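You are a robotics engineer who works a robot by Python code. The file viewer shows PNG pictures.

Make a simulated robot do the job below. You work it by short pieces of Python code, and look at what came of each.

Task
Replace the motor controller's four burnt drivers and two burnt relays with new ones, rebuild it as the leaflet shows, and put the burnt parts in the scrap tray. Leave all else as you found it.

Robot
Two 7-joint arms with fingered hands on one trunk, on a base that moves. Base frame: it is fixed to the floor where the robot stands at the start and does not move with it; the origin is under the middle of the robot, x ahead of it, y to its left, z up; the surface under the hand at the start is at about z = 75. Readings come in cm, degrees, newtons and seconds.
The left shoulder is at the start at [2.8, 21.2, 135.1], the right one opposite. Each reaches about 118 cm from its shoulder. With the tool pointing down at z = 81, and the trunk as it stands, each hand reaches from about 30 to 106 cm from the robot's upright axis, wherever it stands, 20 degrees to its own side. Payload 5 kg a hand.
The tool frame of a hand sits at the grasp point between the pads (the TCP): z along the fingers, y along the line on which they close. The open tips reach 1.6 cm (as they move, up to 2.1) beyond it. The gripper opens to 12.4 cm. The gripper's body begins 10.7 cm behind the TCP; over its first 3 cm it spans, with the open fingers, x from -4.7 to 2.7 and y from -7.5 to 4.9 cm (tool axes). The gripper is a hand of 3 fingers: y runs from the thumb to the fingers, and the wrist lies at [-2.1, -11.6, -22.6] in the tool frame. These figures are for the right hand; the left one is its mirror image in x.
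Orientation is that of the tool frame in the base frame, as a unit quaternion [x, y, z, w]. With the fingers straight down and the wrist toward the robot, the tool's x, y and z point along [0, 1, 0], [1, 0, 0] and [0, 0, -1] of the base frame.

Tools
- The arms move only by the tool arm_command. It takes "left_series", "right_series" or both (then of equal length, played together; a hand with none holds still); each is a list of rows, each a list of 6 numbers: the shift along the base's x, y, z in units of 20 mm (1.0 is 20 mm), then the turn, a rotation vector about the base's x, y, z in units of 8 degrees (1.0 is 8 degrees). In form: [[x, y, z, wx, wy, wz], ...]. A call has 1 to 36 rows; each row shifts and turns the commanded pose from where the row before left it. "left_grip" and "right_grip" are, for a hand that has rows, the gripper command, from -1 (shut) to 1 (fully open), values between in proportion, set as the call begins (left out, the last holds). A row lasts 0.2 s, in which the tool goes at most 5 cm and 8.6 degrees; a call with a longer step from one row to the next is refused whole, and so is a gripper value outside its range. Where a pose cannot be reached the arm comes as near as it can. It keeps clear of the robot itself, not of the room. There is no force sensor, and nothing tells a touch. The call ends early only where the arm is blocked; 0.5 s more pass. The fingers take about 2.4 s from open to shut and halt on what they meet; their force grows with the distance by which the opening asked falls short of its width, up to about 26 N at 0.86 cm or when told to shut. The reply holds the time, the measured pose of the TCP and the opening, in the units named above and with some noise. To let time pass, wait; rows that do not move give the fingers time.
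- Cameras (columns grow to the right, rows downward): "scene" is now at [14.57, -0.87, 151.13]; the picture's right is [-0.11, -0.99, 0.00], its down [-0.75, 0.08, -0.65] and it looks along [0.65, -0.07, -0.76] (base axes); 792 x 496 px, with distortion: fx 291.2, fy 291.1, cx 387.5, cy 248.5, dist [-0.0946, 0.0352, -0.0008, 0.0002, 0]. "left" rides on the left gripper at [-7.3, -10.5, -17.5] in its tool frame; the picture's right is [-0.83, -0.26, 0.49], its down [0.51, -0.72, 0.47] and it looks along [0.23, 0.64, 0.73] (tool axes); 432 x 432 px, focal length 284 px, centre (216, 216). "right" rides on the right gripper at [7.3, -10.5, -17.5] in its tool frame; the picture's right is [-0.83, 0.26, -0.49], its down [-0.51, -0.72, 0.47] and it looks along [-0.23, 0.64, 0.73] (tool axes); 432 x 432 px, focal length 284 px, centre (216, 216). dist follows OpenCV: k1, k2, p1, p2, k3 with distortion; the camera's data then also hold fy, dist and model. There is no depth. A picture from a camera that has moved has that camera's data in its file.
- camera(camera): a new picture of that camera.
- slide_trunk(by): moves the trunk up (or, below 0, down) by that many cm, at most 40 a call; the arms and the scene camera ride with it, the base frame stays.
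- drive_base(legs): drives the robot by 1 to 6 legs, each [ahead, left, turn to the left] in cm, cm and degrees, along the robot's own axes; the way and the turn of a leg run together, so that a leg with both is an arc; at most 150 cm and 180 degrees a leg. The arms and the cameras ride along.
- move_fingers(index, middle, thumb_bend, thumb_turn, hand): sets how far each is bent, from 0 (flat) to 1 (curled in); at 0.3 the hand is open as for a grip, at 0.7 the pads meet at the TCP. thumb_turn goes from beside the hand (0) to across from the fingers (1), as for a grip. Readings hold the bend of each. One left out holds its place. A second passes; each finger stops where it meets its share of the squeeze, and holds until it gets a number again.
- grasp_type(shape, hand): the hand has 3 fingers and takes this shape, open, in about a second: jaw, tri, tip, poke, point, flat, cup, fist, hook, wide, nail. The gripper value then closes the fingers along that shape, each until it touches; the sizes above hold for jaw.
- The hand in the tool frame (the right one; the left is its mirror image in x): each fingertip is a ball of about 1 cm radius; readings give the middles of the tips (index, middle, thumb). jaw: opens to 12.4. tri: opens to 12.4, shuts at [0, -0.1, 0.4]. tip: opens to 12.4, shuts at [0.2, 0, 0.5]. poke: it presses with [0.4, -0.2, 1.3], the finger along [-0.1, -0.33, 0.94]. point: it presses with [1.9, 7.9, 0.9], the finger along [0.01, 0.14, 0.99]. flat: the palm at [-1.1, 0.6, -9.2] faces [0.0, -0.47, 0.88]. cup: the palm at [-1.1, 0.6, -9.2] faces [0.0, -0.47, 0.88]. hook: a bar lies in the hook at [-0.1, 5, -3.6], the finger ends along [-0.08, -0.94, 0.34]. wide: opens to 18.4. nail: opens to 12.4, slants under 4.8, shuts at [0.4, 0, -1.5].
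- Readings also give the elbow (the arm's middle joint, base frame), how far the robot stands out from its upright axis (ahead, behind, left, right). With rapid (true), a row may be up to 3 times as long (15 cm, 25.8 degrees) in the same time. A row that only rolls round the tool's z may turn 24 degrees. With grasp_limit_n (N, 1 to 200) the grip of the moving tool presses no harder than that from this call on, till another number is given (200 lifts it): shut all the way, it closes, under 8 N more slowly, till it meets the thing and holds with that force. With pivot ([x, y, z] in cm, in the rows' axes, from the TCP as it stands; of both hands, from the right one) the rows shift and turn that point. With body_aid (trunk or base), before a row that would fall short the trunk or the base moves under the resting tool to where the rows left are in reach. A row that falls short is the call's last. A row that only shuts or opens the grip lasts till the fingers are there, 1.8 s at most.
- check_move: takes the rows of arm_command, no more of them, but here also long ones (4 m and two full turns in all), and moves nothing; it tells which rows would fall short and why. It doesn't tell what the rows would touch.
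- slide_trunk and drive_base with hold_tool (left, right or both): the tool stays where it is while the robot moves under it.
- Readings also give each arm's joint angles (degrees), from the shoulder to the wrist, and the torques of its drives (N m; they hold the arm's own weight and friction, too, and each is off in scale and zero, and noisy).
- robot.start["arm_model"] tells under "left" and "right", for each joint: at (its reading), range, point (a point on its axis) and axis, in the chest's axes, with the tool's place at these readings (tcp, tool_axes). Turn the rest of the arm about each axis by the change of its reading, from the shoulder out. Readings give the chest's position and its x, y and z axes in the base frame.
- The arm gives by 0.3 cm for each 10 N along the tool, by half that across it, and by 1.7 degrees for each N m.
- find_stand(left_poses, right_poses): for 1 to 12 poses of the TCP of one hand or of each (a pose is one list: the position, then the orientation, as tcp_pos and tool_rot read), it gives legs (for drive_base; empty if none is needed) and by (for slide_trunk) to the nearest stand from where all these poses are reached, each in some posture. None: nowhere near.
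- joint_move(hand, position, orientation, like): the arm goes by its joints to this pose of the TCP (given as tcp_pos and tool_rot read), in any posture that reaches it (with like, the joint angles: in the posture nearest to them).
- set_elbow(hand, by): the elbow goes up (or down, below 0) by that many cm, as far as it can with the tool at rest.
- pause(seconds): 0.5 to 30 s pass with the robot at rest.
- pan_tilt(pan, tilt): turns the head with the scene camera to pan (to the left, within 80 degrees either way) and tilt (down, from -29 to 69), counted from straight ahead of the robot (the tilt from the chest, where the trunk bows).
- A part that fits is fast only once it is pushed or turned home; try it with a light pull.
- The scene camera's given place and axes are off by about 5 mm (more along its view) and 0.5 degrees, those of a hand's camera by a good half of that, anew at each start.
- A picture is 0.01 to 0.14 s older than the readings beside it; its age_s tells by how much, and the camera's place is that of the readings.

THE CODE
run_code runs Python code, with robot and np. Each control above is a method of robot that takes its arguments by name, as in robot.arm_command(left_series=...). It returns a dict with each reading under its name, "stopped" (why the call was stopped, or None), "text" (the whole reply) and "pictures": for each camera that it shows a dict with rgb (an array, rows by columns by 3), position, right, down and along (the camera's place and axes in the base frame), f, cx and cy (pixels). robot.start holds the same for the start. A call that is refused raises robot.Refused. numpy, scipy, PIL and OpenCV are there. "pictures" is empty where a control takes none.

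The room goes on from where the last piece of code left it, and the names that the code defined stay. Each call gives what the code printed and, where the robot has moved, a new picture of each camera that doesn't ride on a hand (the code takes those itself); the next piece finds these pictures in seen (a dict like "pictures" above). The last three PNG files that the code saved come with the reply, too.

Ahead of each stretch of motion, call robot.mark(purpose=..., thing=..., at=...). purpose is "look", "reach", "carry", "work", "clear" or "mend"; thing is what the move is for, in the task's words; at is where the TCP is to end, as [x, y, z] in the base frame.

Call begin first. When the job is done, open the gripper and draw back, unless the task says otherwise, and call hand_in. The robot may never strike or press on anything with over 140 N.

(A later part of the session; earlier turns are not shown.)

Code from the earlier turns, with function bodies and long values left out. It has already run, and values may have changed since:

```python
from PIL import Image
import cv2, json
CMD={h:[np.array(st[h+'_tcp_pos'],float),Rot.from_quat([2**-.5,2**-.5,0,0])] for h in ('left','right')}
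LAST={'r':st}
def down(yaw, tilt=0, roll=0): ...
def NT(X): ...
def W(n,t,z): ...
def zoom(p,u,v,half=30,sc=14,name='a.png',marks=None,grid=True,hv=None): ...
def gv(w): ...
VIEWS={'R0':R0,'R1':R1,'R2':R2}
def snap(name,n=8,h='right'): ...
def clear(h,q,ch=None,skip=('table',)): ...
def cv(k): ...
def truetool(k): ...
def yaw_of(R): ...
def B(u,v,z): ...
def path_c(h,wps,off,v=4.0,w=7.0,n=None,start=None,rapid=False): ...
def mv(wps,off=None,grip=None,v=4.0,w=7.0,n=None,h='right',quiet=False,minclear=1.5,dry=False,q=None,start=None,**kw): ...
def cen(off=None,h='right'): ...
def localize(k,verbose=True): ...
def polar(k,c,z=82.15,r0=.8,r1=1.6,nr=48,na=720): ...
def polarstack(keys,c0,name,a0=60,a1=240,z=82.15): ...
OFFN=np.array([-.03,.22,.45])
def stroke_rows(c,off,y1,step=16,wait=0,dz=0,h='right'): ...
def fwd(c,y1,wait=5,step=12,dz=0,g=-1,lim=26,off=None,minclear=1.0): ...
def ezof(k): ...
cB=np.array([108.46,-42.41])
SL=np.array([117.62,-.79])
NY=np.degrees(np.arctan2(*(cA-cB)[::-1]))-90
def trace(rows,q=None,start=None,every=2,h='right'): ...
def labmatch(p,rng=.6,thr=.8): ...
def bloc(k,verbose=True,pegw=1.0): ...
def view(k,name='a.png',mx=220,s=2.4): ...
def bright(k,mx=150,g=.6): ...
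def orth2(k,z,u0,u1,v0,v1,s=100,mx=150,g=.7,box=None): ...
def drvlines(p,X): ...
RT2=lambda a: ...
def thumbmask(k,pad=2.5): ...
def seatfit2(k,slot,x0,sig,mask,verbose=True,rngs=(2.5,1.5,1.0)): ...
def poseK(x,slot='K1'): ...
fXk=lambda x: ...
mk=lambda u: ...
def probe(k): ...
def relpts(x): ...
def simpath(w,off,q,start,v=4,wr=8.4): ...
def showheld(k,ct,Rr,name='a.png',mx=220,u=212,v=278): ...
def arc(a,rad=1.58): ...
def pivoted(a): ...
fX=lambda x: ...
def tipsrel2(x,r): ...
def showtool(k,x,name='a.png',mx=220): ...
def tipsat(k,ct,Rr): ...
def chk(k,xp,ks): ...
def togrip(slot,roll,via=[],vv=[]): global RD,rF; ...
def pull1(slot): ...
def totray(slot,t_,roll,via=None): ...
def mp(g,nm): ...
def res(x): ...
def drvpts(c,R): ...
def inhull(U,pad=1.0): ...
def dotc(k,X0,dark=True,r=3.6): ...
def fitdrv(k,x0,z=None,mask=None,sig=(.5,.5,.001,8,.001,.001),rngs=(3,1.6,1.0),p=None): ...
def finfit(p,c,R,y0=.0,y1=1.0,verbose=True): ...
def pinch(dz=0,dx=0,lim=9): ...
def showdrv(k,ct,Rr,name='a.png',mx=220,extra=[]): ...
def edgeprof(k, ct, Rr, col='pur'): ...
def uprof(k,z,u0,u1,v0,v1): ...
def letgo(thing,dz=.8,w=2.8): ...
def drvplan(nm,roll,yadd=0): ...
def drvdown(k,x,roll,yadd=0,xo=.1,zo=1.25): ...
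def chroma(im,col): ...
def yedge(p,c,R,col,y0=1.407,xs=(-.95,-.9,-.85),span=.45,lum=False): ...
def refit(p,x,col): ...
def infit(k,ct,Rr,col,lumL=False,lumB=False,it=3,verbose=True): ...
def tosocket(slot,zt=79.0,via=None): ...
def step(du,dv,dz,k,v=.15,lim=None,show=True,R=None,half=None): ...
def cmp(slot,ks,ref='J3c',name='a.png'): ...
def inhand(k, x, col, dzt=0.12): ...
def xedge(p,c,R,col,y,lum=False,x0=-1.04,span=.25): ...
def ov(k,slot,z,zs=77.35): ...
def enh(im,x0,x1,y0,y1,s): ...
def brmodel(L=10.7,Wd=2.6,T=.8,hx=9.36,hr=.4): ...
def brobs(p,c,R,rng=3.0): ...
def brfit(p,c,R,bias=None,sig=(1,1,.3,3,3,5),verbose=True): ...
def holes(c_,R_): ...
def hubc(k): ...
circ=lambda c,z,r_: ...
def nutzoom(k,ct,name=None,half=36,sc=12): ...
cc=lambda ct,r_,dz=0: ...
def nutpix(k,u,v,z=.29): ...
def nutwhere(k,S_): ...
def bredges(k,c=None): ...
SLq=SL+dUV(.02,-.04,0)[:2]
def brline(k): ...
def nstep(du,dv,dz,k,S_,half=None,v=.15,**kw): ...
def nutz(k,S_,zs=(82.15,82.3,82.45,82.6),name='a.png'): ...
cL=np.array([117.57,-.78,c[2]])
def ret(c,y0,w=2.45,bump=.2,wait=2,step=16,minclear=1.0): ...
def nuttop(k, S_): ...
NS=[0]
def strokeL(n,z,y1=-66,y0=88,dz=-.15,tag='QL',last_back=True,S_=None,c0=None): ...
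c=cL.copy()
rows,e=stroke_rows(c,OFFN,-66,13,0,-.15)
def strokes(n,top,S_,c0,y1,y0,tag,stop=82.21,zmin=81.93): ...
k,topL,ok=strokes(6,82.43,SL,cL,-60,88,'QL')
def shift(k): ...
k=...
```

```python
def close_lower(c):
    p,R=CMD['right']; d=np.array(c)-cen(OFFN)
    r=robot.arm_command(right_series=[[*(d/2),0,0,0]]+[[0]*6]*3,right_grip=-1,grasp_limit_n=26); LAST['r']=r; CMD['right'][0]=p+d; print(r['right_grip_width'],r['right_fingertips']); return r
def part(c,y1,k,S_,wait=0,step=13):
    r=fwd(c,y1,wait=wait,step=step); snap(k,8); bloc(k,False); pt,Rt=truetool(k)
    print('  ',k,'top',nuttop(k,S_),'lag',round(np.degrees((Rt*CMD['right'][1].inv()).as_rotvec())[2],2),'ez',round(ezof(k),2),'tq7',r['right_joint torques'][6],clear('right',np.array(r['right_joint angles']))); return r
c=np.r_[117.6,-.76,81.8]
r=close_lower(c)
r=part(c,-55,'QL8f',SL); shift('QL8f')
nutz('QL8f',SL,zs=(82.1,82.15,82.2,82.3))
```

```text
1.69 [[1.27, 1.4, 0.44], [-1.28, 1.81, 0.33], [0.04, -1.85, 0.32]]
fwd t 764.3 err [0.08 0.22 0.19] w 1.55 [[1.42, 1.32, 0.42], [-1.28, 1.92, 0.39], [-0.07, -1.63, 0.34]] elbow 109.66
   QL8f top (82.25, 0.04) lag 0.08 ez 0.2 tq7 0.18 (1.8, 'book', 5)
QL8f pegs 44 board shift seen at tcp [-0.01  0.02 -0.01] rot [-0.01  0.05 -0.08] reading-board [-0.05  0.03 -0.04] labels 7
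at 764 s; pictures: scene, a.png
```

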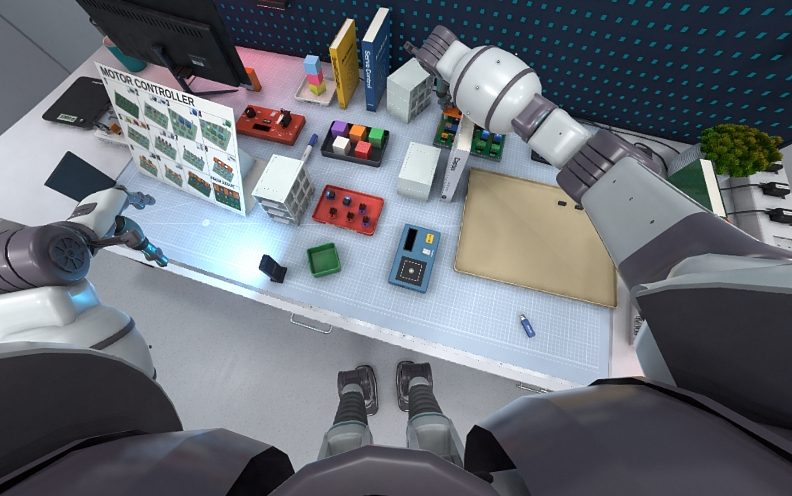

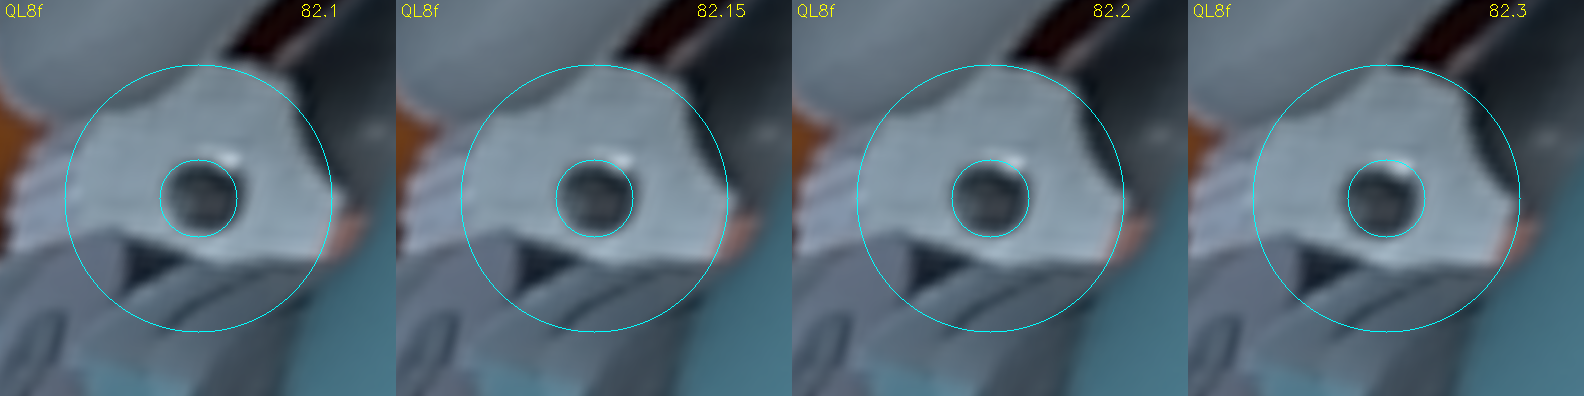

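```python
for k in ('L21','L22','L31','L35','L37','Lb0','Ld0b','Ld1b','Lg1b','Lg2b','Lg3b','Lh0b'):
    bloc(k,False); print(k,nuttop(k,SL),end='; ')
print()
c=np.r_[117.6,-.76,81.82]
r=ret(c,52); snap('QL8b',8); bloc('QL8b',False); print(nuttop('QL8b',SL))
r=part(c,-50,'QL9f',SL,wait=4); shift('QL9f')
Image.fromarray(np.vstack([nutz(k,SL,zs=(82.1,82.15,82.2,82.3),name=None) for k in ('L22','QL9f')])).save('a.png')
```

```text
L21 (82.18, 0.0); L22 (82.23, 0.0); L31 (82.15, 0.02); L35 (82.25, 0.01); L37 (82.21, 0.01); Lb0 (82.26, 0.01); Ld0b (82.29, 0.02); Ld1b (82.3, 0.01); Lg1b (82.38, 0.01); Lg2b (82.38, 0.04); Lg3b (82.45, 0.01); Lh0b (82.53, 0.07); 
back t 767.7 err [-0.08  0.2   0.31] w 2.21 [0.02, -2.19, 0.29] elbow 114.29
(82.32, 0.03)
fwd t 771.3 err [0.14 0.33 0.35] w 1.34 [[1.24, 1.44, 0.5], [-1.3, 2.01, 0.47], [-0.11, -1.56, 0.27]] elbow 108.72
   QL9f top (82.24, 0.04) lag 0.11 ez 0.27 tq7 0.09 (1.9, 'book', 5)
QL9f pegs 34 board shift seen at tcp [-0.02  0.   -0.05] rot [-0.09 -0.01 -0.04] reading-board [0.04 0.07 0.04] labels 6
at 771 s; pictures: scene, a.png
```

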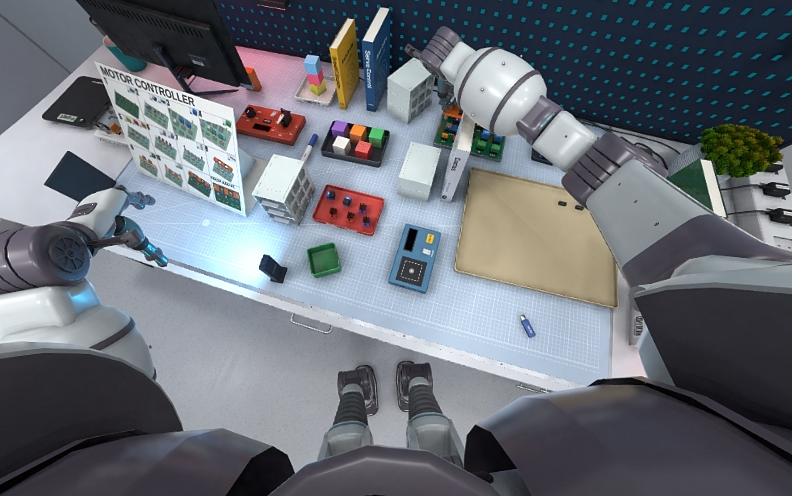

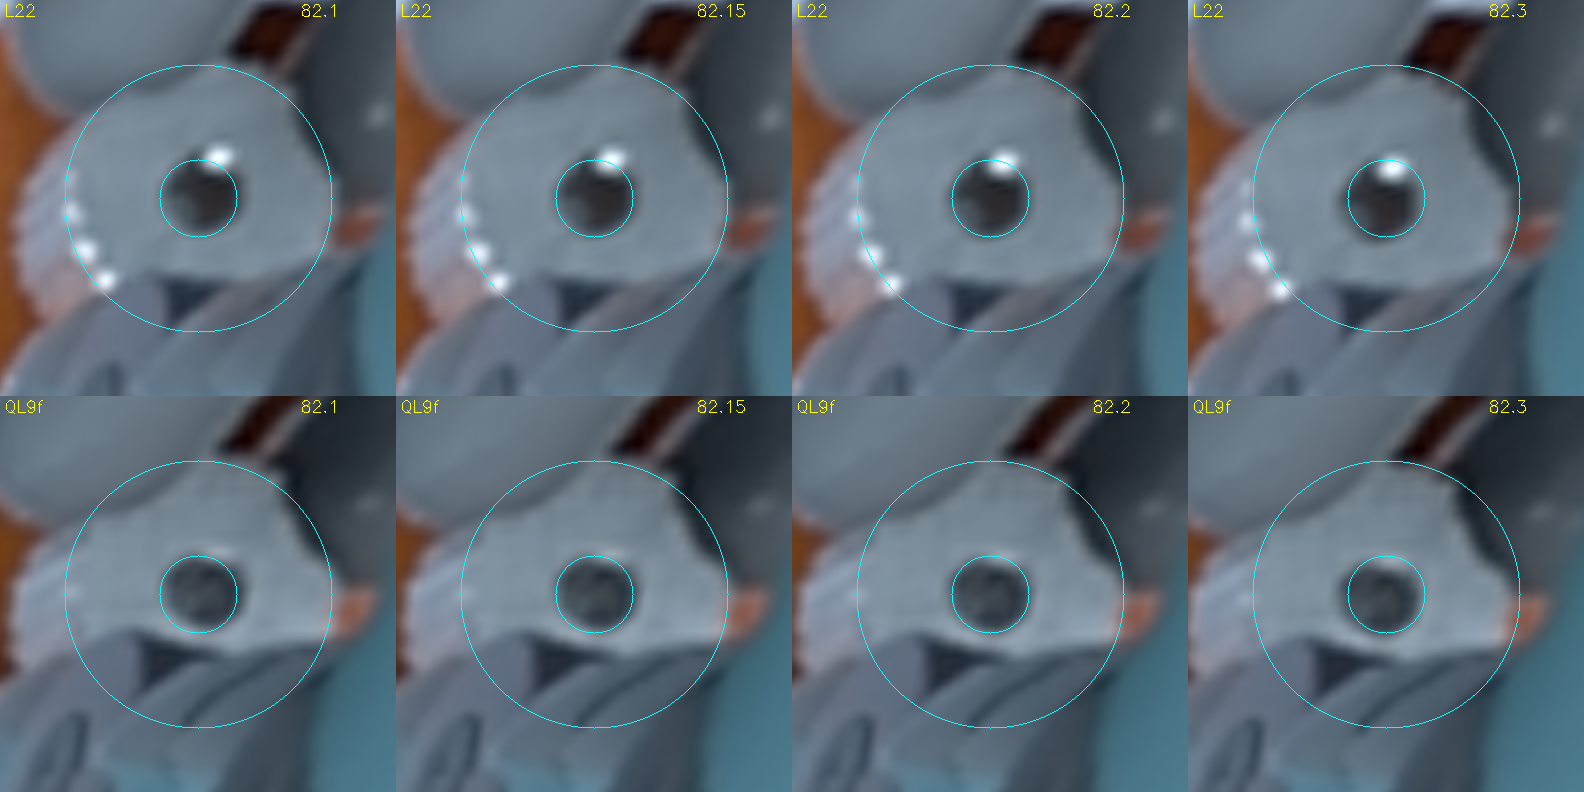

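```python
c=np.r_[117.58,-.84,81.72]
r=ret(c,25,w=2.7,bump=0); snap('QL9b',8); bloc('QL9b'); print(nuttop('QL9b',SL))
nutz('QL9b',SL,zs=(82.1,82.15,82.2,82.3)); view('QL9b','b.png')
```

```text
back t 774.1 err [-0.11  0.21  0.34] w 2.64 [0.01, -2.38, 0.41] elbow 114.64
QL9b labels 4 rms px 0.05 tcp uv [-9.23 -0.44 82.49] true-cmd uvz [-0.07 -0.25  0.32] rot [-0.3   0.1  -0.54]
(82.29, 0.01)
at 774 s; pictures: scene, a.png, b.png
```

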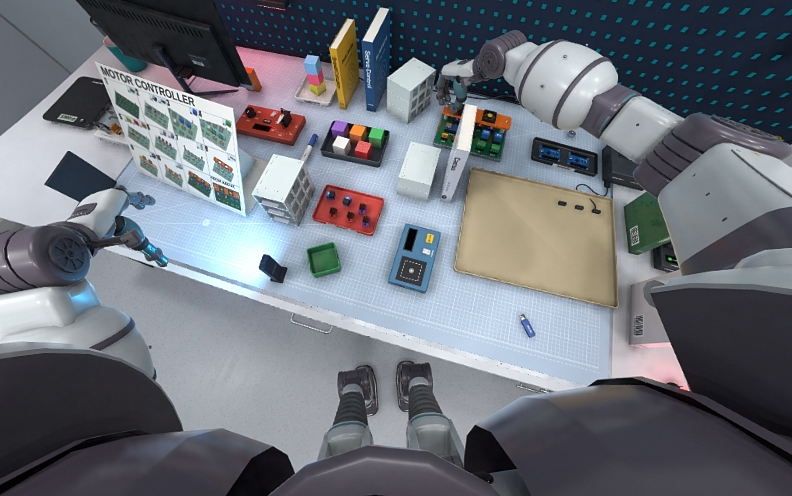

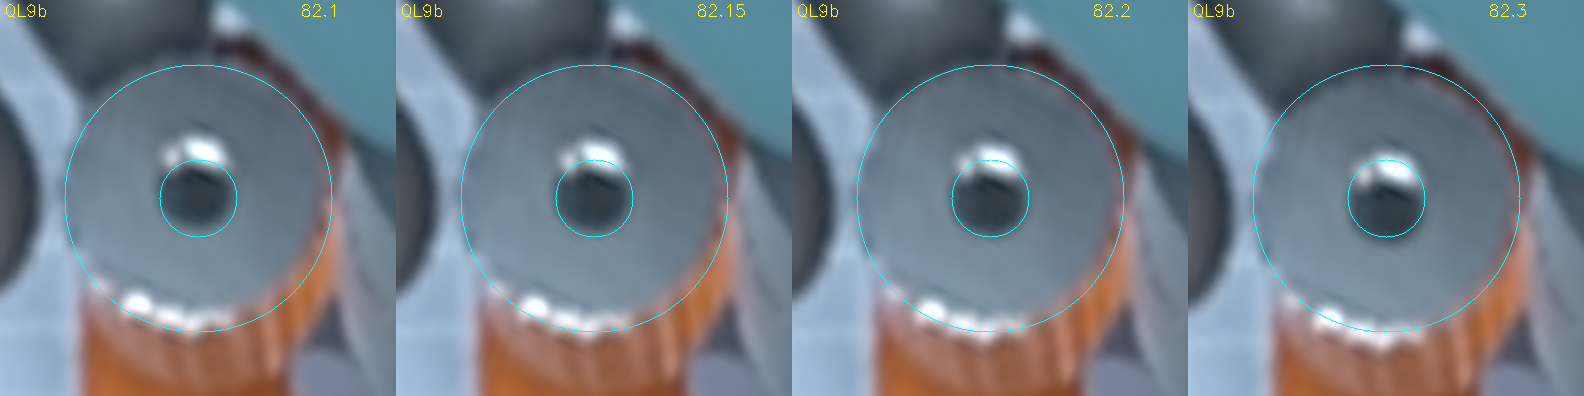

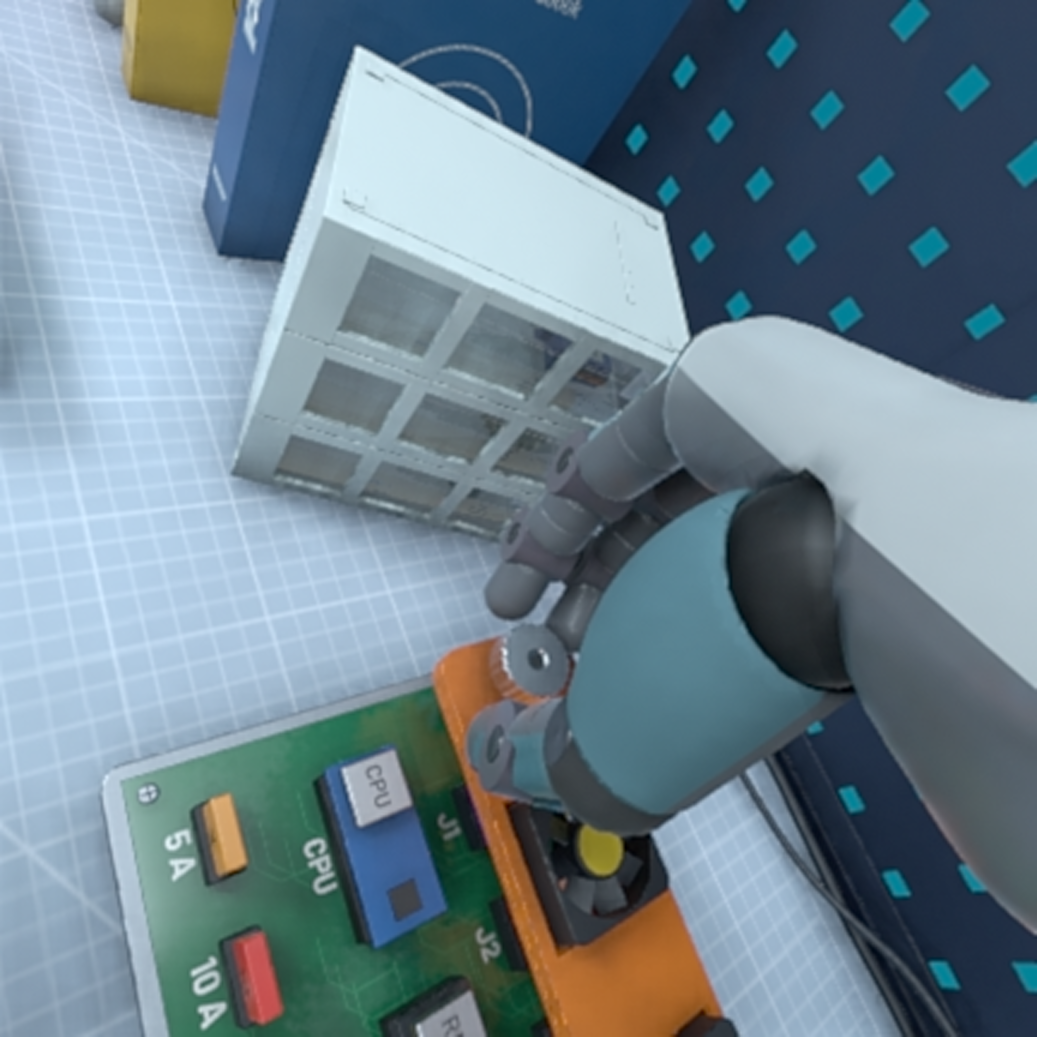

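```python
c=np.r_[117.6,-.82,81.92]
r=close_lower(c); snap('QT0',12); bloc('QT0')
r=part(c,1,'QT1',SL,step=8.4)
r=part(c,-6,'QT2',SL,step=8.4)
def knurl(ks,name='a.png'):
    Image.fromarray(np.hstack([zoom(dict(VIEWS[k],rgb=(255*np.clip(VIEWS[k]['rgbf']/190,0,1)**.85).astype(np.uint8)),216,276,22,12,None) for k in ks])).save(name)
knurl(['QT0','QT1','QT2']); polarstack(['QL9b','QT0','QT1','QT2'],SL,'b.png',a0=60,a1=260)
```

```text
1.55 [[1.32, 1.6, 0.55], [-1.23, 1.92, 0.48], [-0.03, -1.75, 0.3]]
QT0 labels 4 rms px 0.07 tcp uv [-9.23 -0.32 82.56] true-cmd uvz [-0.05 -0.14  0.19] rot [-0.04 -0.03 -0.35]
fwd t 776.7 err [-0.06  0.22  0.28] w 1.47 [[1.13, 1.48, 0.53], [-1.17, 2.01, 0.45], [-0.05, -1.64, 0.32]] elbow 113.21
   QT1 top (82.33, 0.01) lag 0.1 ez 0.2 tq7 0.28 (2.8, 'cab2', 21)
fwd t 777.5 err [-0.03  0.24  0.29] w 1.4 [[1.13, 1.48, 0.53], [-1.17, 2.01, 0.45], [-0.05, -1.64, 0.32]] elbow 112.63
   QT2 top (82.4, 0.0) lag 0.3 ez 0.22 tq7 0.31 (2.5, 'book', 0)
zoom origin 194 254 scale 12
zoom origin 194 254 scale 12
zoom origin 194 254 scale 12
at 777 s; pictures: scene, a.png, b.png
```

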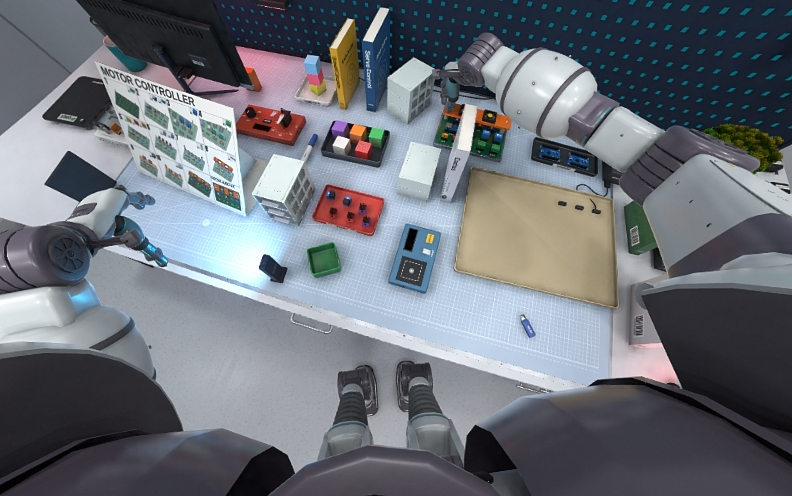

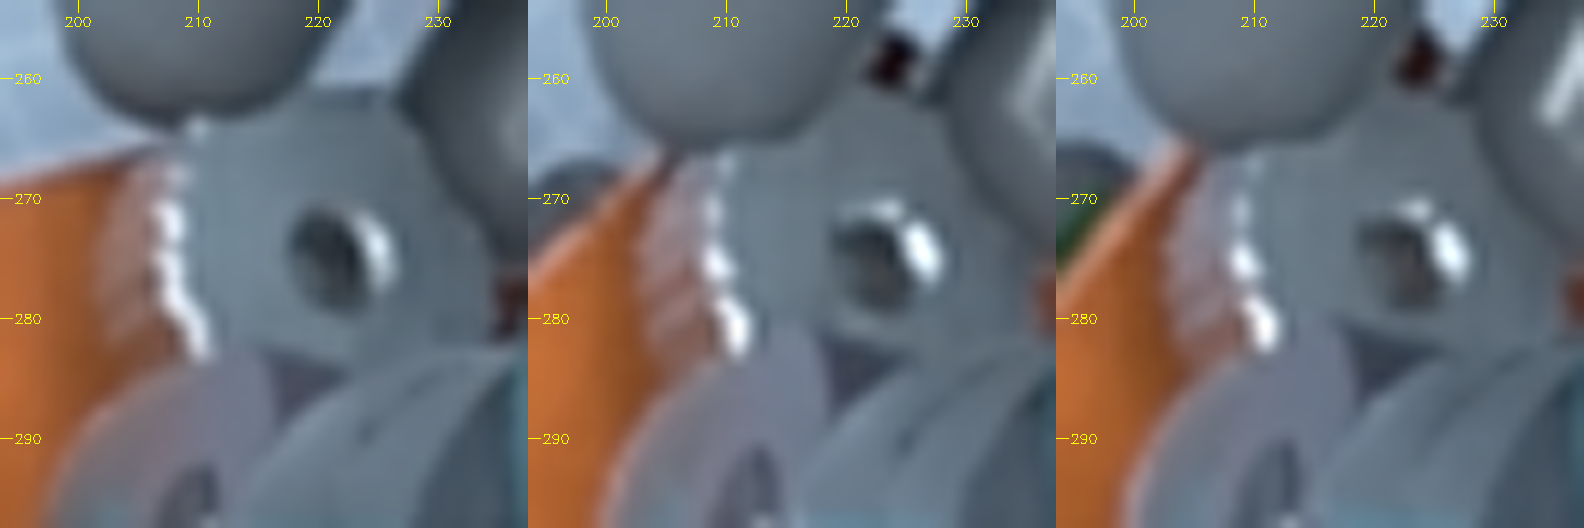

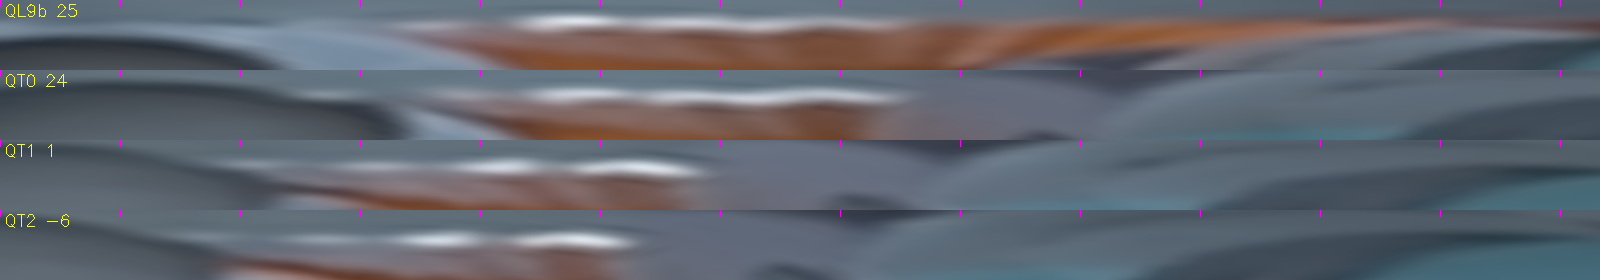

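```python
r=part(c,-43,'QT3',SL,step=10)
r=part(c,-50,'QT4',SL,step=8.4); shift('QT4')
knurl(['QT2','QT3','QT4']); polarstack(['QT2','QT3','QT4'],SL,'b.png',a0=20,a1=220)
```

```text
fwd t 778.9 err [0.14 0.38 0.24] w 1.41 [[1.31, 1.39, 0.37], [-1.17, 2.01, 0.45], [-0.05, -1.64, 0.32]] elbow 110.59
   QT3 top (82.26, 0.04) lag 0.25 ez 0.22 tq7 0.22 (2.5, 'book', 5)
fwd t 780.0 err [0.16 0.36 0.24] w 1.42 [[1.3, 1.53, 0.42], [-1.17, 1.88, 0.54], [0.02, -1.63, 0.27]] elbow 110.01
   QT4 top (82.16, 0.0) lag 0.26 ez 0.23 tq7 0.15 (2.3, 'book', 5)
QT4 pegs 34 board shift seen at tcp [-0.   -0.01 -0.06] rot [-0.02  0.05 -0.03] reading-board [ 0.12  0.08 -0.04] labels 6
zoom origin 194 254 scale 12
zoom origin 194 254 scale 12
zoom origin 194 254 scale 12
at 780 s; pictures: scene, a.png, b.png
```

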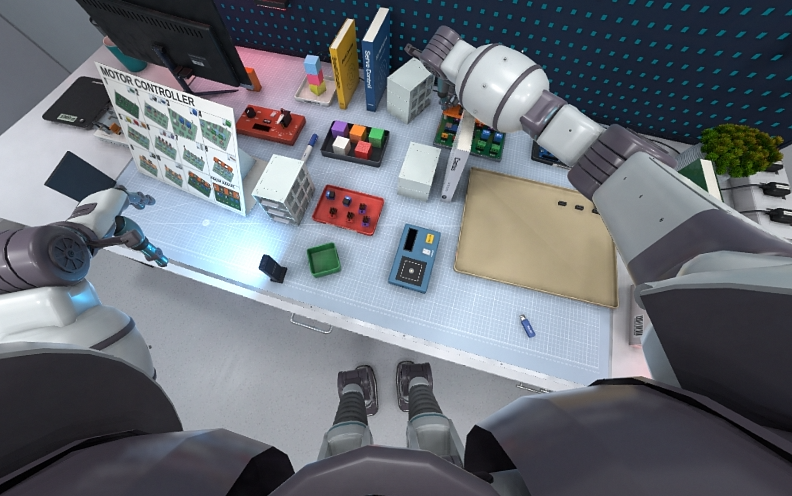

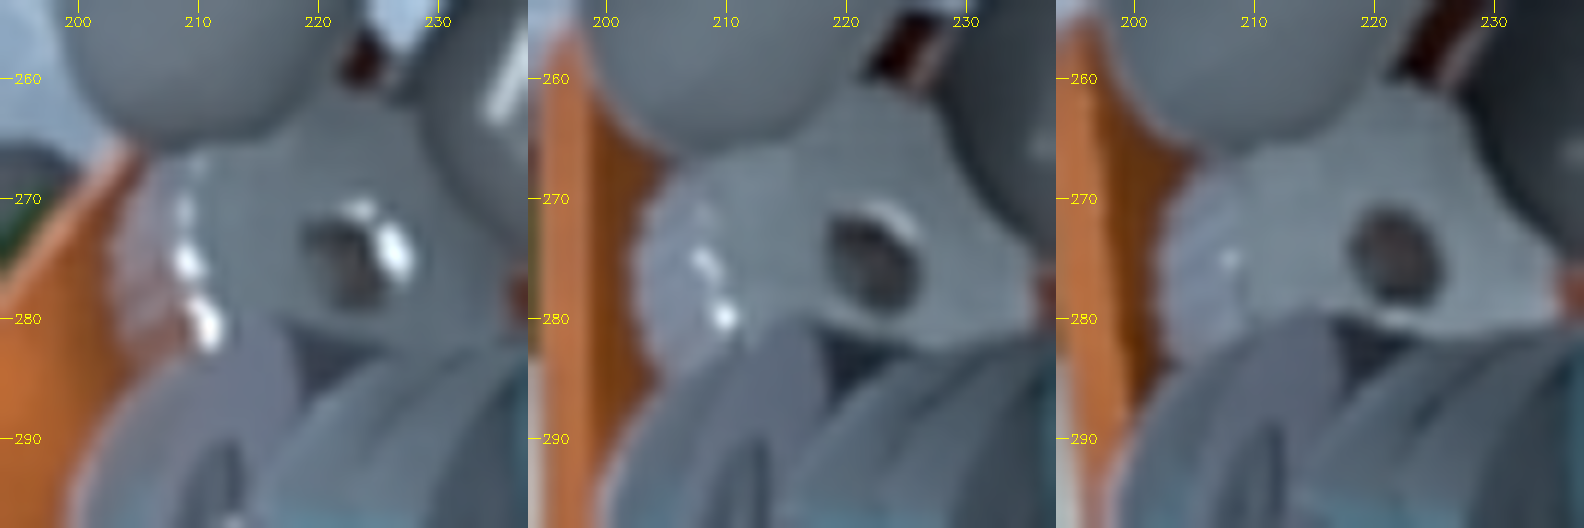

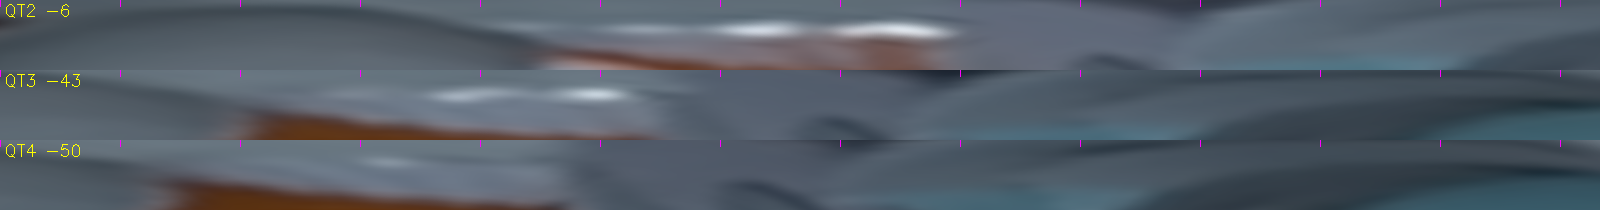

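```python
c=np.r_[117.57,-.96,81.88]
r=ret(c,50,w=2.5,bump=.1); snap('QT5',8); bloc('QT5')
r=part(c,-36,'QT6',SL,wait=4,step=12)
r=part(c,-43,'QT7',SL,step=8.4); shift('QT7')
knurl(['QT5','QT6','QT7']); polarstack(['QT6','QT7'],SL,'b.png',a0=20,a1=220)
```

```text
back t 783.3 err [-0.11  0.1   0.37] w 2.46 [0.03, -2.1, 0.33] elbow 114.9
QT5 labels 5 rms px 0.09 tcp uv [-9.05 -0.27 82.57] true-cmd uvz [-0.06 -0.2   0.24] rot [ 0.17 -0.06 -0.07]
fwd t 787.0 err [-0.3  -0.02  0.91] w 1.23 [[1.13, 1.49, 0.3], [-1.35, 0.63, -0.02], [0.18, -0.55, -0.02]] elbow 112.63
   QT6 top (83.29, 0.31) lag 0.0 ez 0.92 tq7 0.4 (3.6, 'book', 5)
fwd t 788.0 err [-0.22  0.09  1.05] w 0.81 [[1.1, 1.41, 0.41], [-1.29, 0.5, 0.05], [-0.15, -0.58, 0.13]] elbow 112.17
   QT7 top (83.09, 0.41) lag -0.22 ez 0.95 tq7 0.41 (3.4, 'book', 5)
QT7 pegs 32 board shift seen at tcp [-0.03  0.   -0.04] rot [-0.12 -0.01 -0.08] reading-board [0.01 0.07 0.05] labels 6
zoom origin 194 254 scale 12
zoom origin 194 254 scale 12
zoom origin 194 254 scale 12
at 788 s; pictures: scene, a.png, b.png
```

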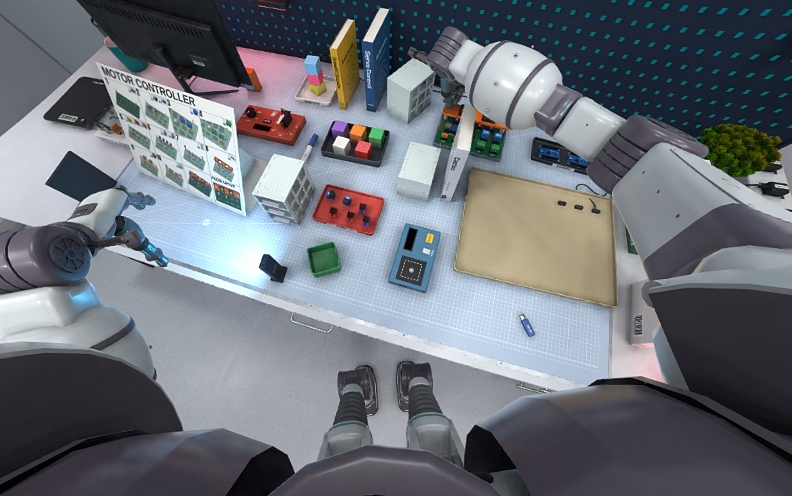

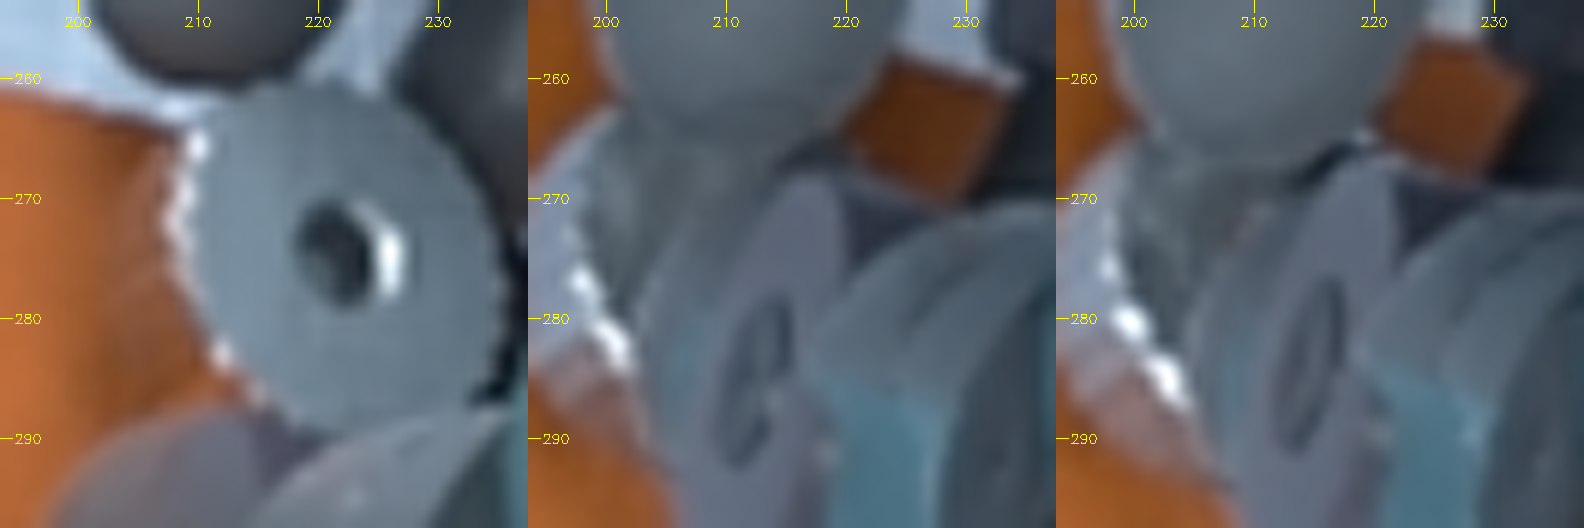

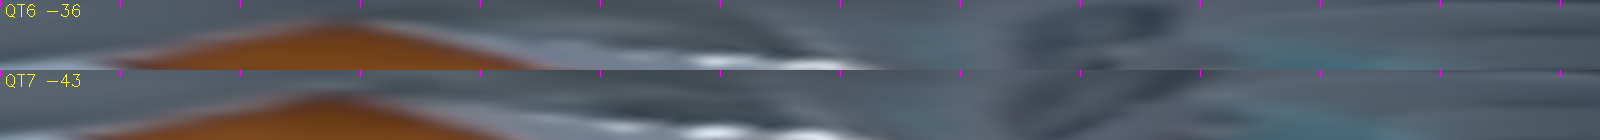

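```python
robot.mark(purpose='mend',thing='grip the left nut anew after the fingers slid off',at=CMD['right'][0].round(1).tolist())
c1=cen(OFFN)
r=robot.arm_command(right_series=[[0,0,.25,0,0,0],[0,0,.25,0,0,0],[0]*6,[0]*6],right_grip=gv(3.0),grasp_limit_n=26); LAST['r']=r; CMD['right'][0]=CMD['right'][0]+[0,0,1.0]; print(r['right_grip_width'],r['right_fingertips'])
c=np.r_[117.62,-.92,81.72]
r=mv([(c+[0,0,.9],down(-12)),(c,down(-4))],OFFN,v=.5,w=8.4,minclear=1.0,quiet=True); rF=r
snap('QU0',12); bloc('QU0'); pt,Rt=truetool('QU0'); print('nut in tool',Rt.inv().apply(np.r_[SL,82.15]-pt).round(2),r['right_fingertips'])
nutz('QU0',SL,zs=(82.1,82.15,82.2,82.3))
```

```text
2.87 [[1.22, 2.49, 0.49], [-1.14, 2.59, 0.5], [0.06, -2.61, 0.35]]
QU0 labels 4 rms px 0.06 tcp uv [-9.18 -0.33 82.41] true-cmd uvz [ 0.02 -0.16  0.24] rot [-0.12  0.34 -0.29]
nut in tool [0.07 0.37 0.26] [[1.22, 2.49, 0.49], [-1.28, 2.56, 0.54], [0.06, -2.61, 0.35]]
at 791 s; pictures: scene, a.png
```

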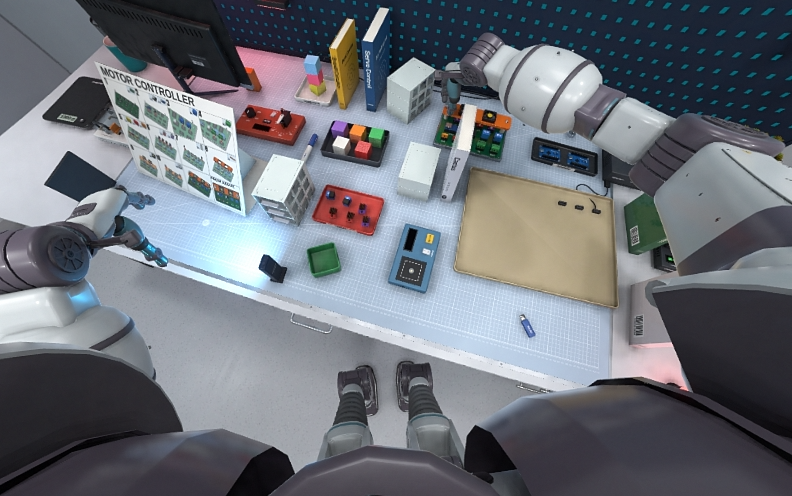

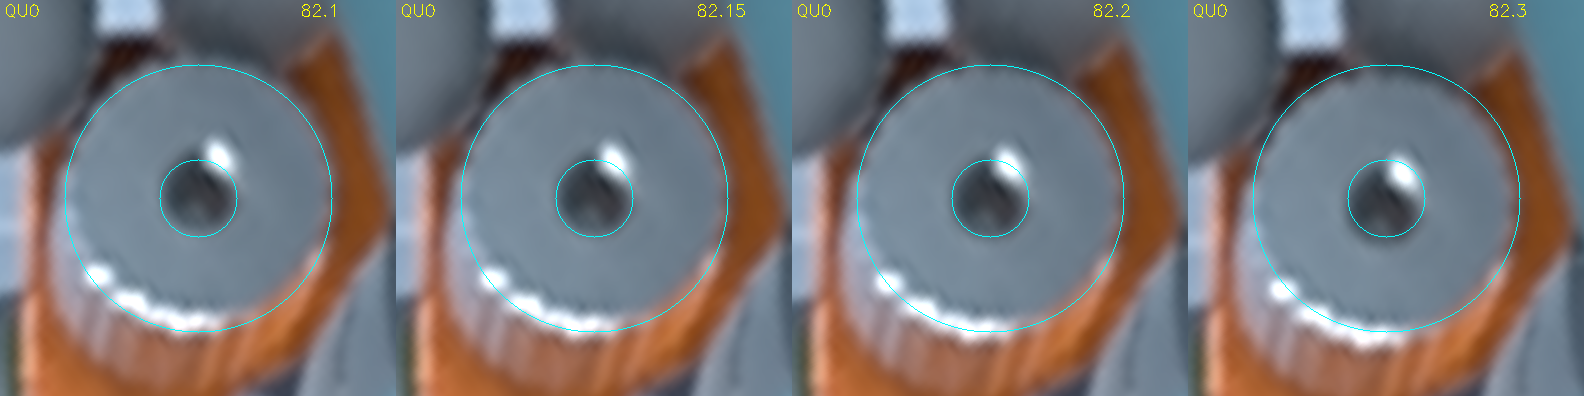

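```python
robot.mark(purpose='work',thing='tighten the left nut',at=CMD['right'][0].round(1).tolist())
c=c+np.r_[CMD['right'][1].apply([.05,.1,0])[:2],0]
r=close_lower(c); snap('QU1',12); bloc('QU1')
r=part(c,-13,'QU2',SL,step=8.4)
r=part(c,-20,'QU3',SL,step=8.4); shift('QU3')
knurl(['QU1','QU2','QU3'])
def polar2(keys,S_,a0,a1,name='b.png',z=82.15):
    ims=[]
    for k in keys:
        im=polar(k,S_,z,r0=.9,r1=1.9,na=2880,nr=70); im=np.hstack([im,im])[:,(a0%360)*8:(a0%360+a1-a0)*8]; im=np.ascontiguousarray((255*np.clip(im/230,0,1)**.8).astype(np.uint8))
        cv2.putText(im,'%s %.0f'%(k,yaw_of(truetool(k)[1])),(4,16),0,.55,(255,255,0),1)
        for x in range(0,im.shape[1],120): cv2.line(im,(x,0),(x,69),(255,0,255),1)
        ims.append(im)
    Image.fromarray(np.vstack(ims)).save(name)
polar2(['QU0','QU1','QU2','QU3'],SL,60,200)
```

```text
1.41 [[1.29, 1.7, 0.42], [-1.35, 1.75, 0.53], [0.01, -1.74, 0.29]]
QU1 labels 4 rms px 0.08 tcp uv [-9.29 -0.29 82.41] true-cmd uvz [-0.02 -0.2   0.24] rot [0.02 0.2  0.01]
fwd t 793.5 err [-0.17  0.22  0.24] w 1.36 [[1.28, 1.55, 0.47], [-1.39, 1.69, 0.42], [-0.2, -1.58, 0.26]] elbow 113.63
   QU2 top (82.32, 0.0) lag 0.32 ez 0.22 tq7 0.36 (2.1, 'book', 0)
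fwd t 794.4 err [-0.19  0.23  0.29] w 1.31 [[1.29, 1.54, 0.57], [-1.31, 1.74, 0.57], [-0.28, -1.72, 0.32]] elbow 113.05
   QU3 top (82.36, 0.02) lag 0.36 ez 0.22 tq7 0.49 (2.2, 'book', 0)
QU3 pegs 16 board shift seen at tcp [-0.03  0.01  0.03] rot [ 0.02 -0.02 -0.11] reading-board [-0.01  0.06  0.07] labels 5
zoom origin 194 254 scale 12
zoom origin 194 254 scale 12
zoom origin 194 254 scale 12
at 794 s; pictures: scene, a.png, b.png
```

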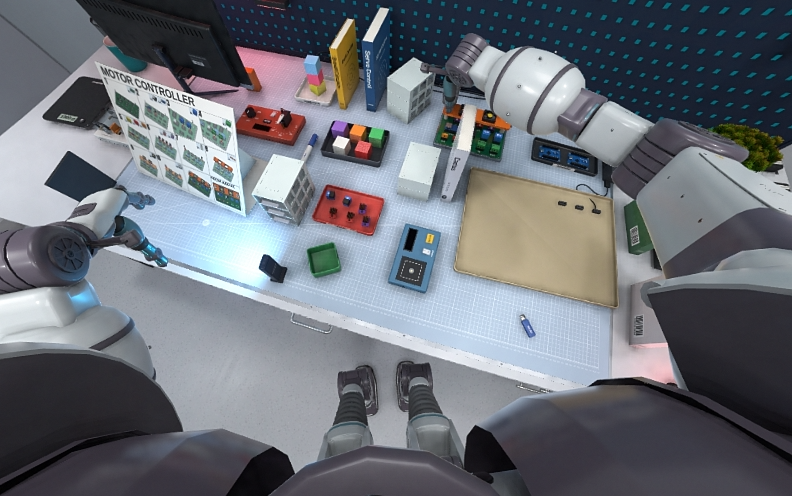

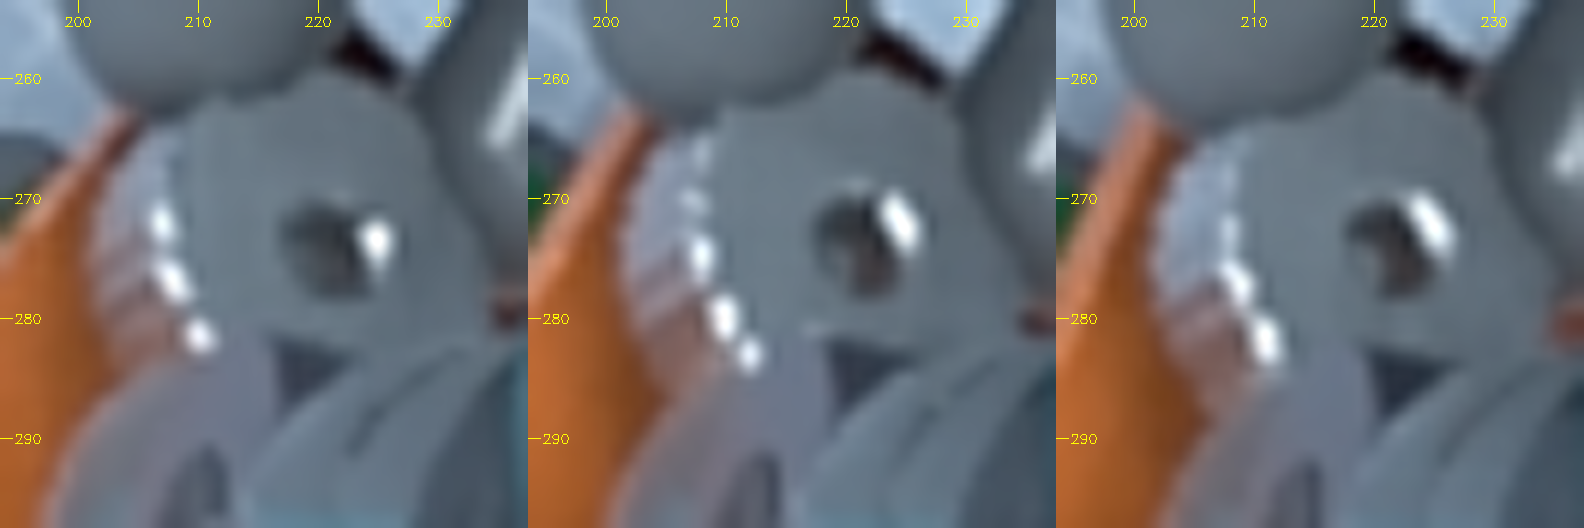

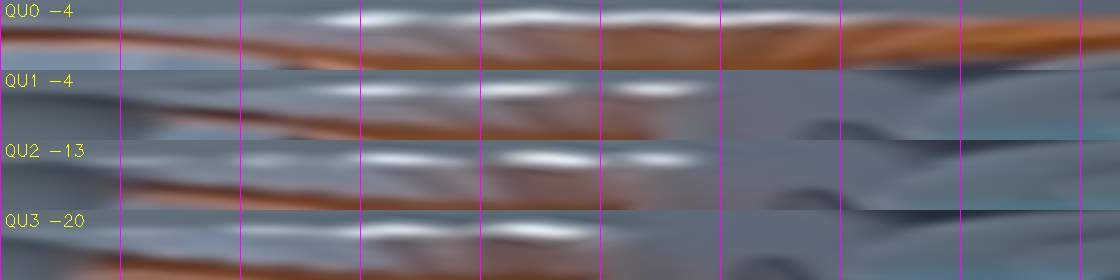

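```python
r=part(c,-30,'QU4',SL,step=8.4)
r=part(c,-40,'QU5',SL,step=8.4); shift('QU5')
knurl(['QU3','QU4','QU5']); polar2(['QU1','QU2','QU3','QU4','QU5'],SL,50,190)
```

```text
fwd t 795.4 err [-0.04  0.37  0.15] w 1.32 [[1.31, 1.41, 0.39], [-1.29, 1.78, 0.54], [-0.02, -1.63, 0.29]] elbow 112.68
   QU4 top (82.27, 0.02) lag 0.69 ez 0.24 tq7 0.43 (3.2, 'book', 0)
fwd t 796.5 err [0.05 0.4  0.19] w 1.29 [[1.25, 1.24, 0.41], [-1.32, 1.88, 0.5], [0.6, -1.42, 0.32]] elbow 112.12
   QU5 top (82.53, 0.33) lag 0.71 ez 0.23 tq7 0.03 (2.9, 'book', 5)
QU5 pegs 28 board shift seen at tcp [-0.02 -0.03 -0.04] rot [-0.04  0.04 -0.03] reading-board [-0.03 -0.04 -0.09] labels 7
zoom origin 194 254 scale 12
zoom origin 194 254 scale 12
zoom origin 194 254 scale 12
at 796 s; pictures: scene, a.png, b.png
```

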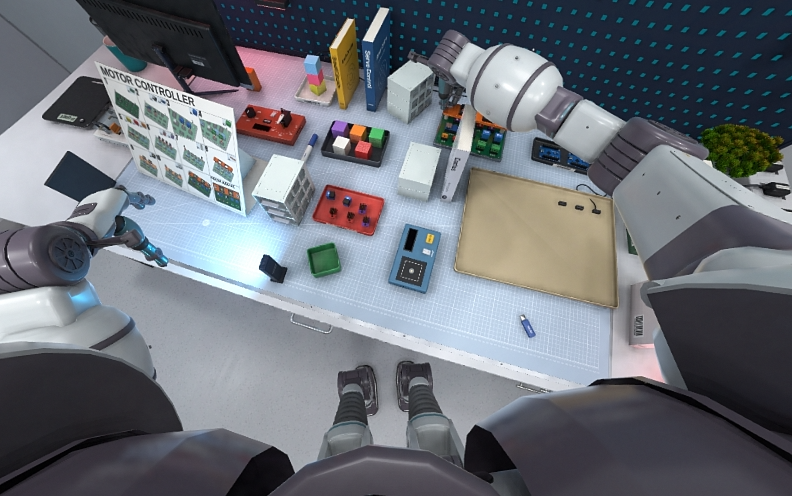

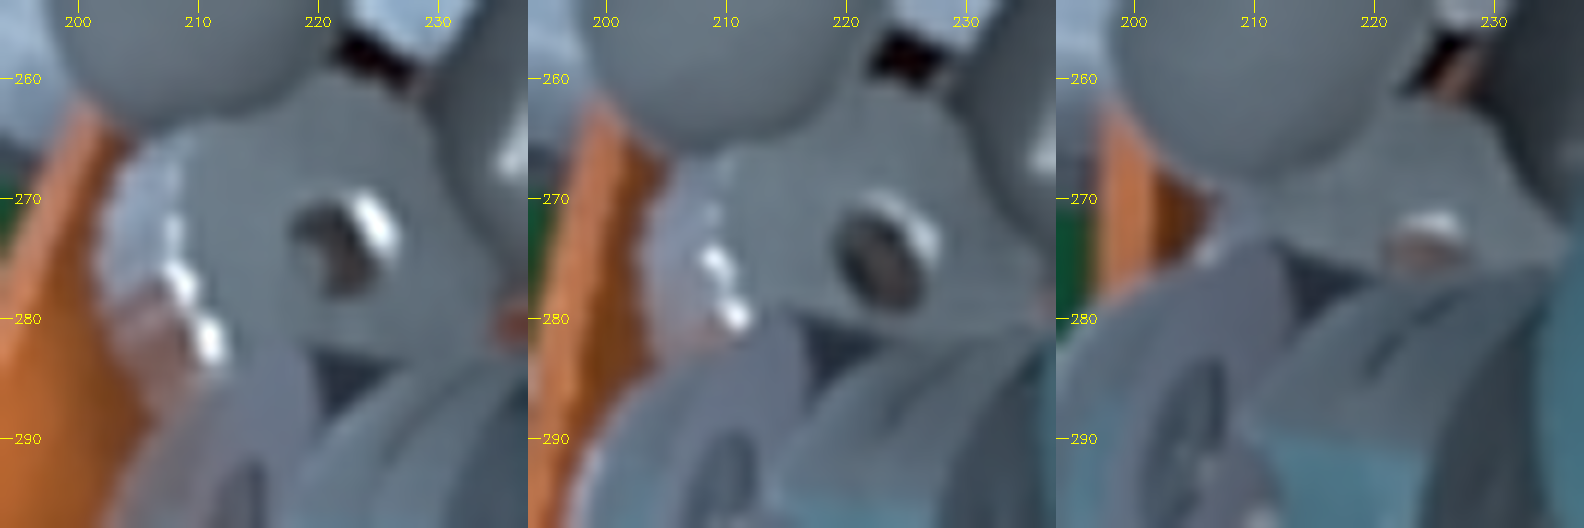

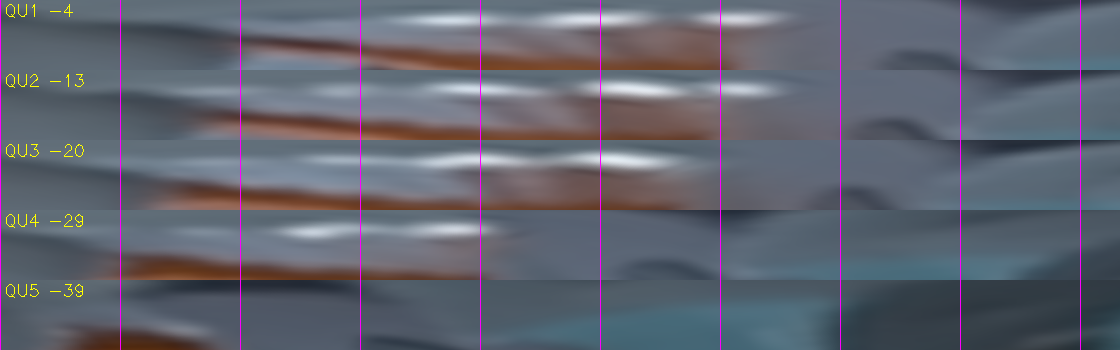

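```python
robot.mark(purpose='clear',thing='the left nut',at=(CMD['right'][0]+[0,0,.2]).round(1).tolist())
r=robot.arm_command(right_series=[[0,0,.06,0,0,0],[0,0,.06,0,0,0],[0]*6,[0]*6],right_grip=gv(4.2),grasp_limit_n=26); LAST['r']=r; CMD['right'][0]=CMD['right'][0]+[0,0,.24]; print(r['right_grip_width'],r['right_fingertips'])
snap('QV0',12); bloc('QV0'); print(nuttop('QV0',SL))
Image.fromarray(np.vstack([nutz(k,SL,zs=(82.1,82.15,82.2,82.3),name=None) for k in ('L21','QV0')])).save('a.png')
c=cen(OFFN); Rn=down(NY); Ph=np.r_[cB,79.4]+(W(-.8,.3,0)-W(0,0,0))
wps=[(c+[0,0,3.4],None),(B(0,1,86),down(-28)),(B(16,3,85.5),Rn),(Ph+[0,0,3],Rn),(Ph,Rn)]
vv=[2,4,4.4,4,2]
rows,end=path_c('right',wps,OFFN,vv); q=trace(rows)
```

```text
4.32 [[1.17, 3.1, 0.56], [-1.15, 3.11, 0.51], [0.04, -3.13, 0.27]]
QV0 labels 5 rms px 0.1 tcp uv [-9.37 -0.23 82.63] true-cmd uvz [ 0.05 -0.15  0.22] rot [ 0.23 -0.01  0.25]
(82.21, 0.0)
0 [109.1  44.   83.6] -40 q [ 68  34 -67  75  25 -77  83] elbow [ 71.8   9.8 112.5] (3.9, 'book', 5) 0.0
2 [109.1  43.2  86. ] -38 q [ 69  36 -67  78  27 -77  80] elbow [ 72.    8.2 113.5] (5.6, 'cab2', 18) 0.0
4 [109.8  34.8  86.4] -28 q [ 67  46 -66  83  32 -67  70] elbow [ 70.1   0.1 115.5] (5.8, 'book', 0) 0.0
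6 [110.6  26.8  86.3] -26 q [ 66  53 -65  83  36 -61  64] elbow [ 68.   -5.2 117.2] (6.9, 'book', 14) 0.0
8 [111.6  18.8  86. ] -24 q [ 64  59 -65  82  41 -54  57] elbow [ 65.9  -9.3 119. ] (7.5, 'wall', 21) 0.0
10 [113.5  10.1  85.2] -24 q [ 63  63 -65  76  48 -46  49] elbow [ 64.4 -11.7 120.3] (5.6, 'wall', 21) 0.0
12 [115.2   3.   83.6] -24 q [ 62  64 -65  67  55 -40  39] elbow [ 63.9 -12.3 120.5] (3.9, 'wall', 21) 0.0
14 [115.4   2.3  80.9] -24 q [ 61  62 -65  64  56 -37  38] elbow [ 64.2 -11.5 119.4] (3.7, 'wall', 21) 0.0
15 [115.4   2.3  79.9] -24 q [ 61  62 -65  63  56 -36  37] elbow [ 64.3 -11.1 118.9] (3.7, 'wall', 21) 0.0
at 798 s; pictures: scene, a.png
```

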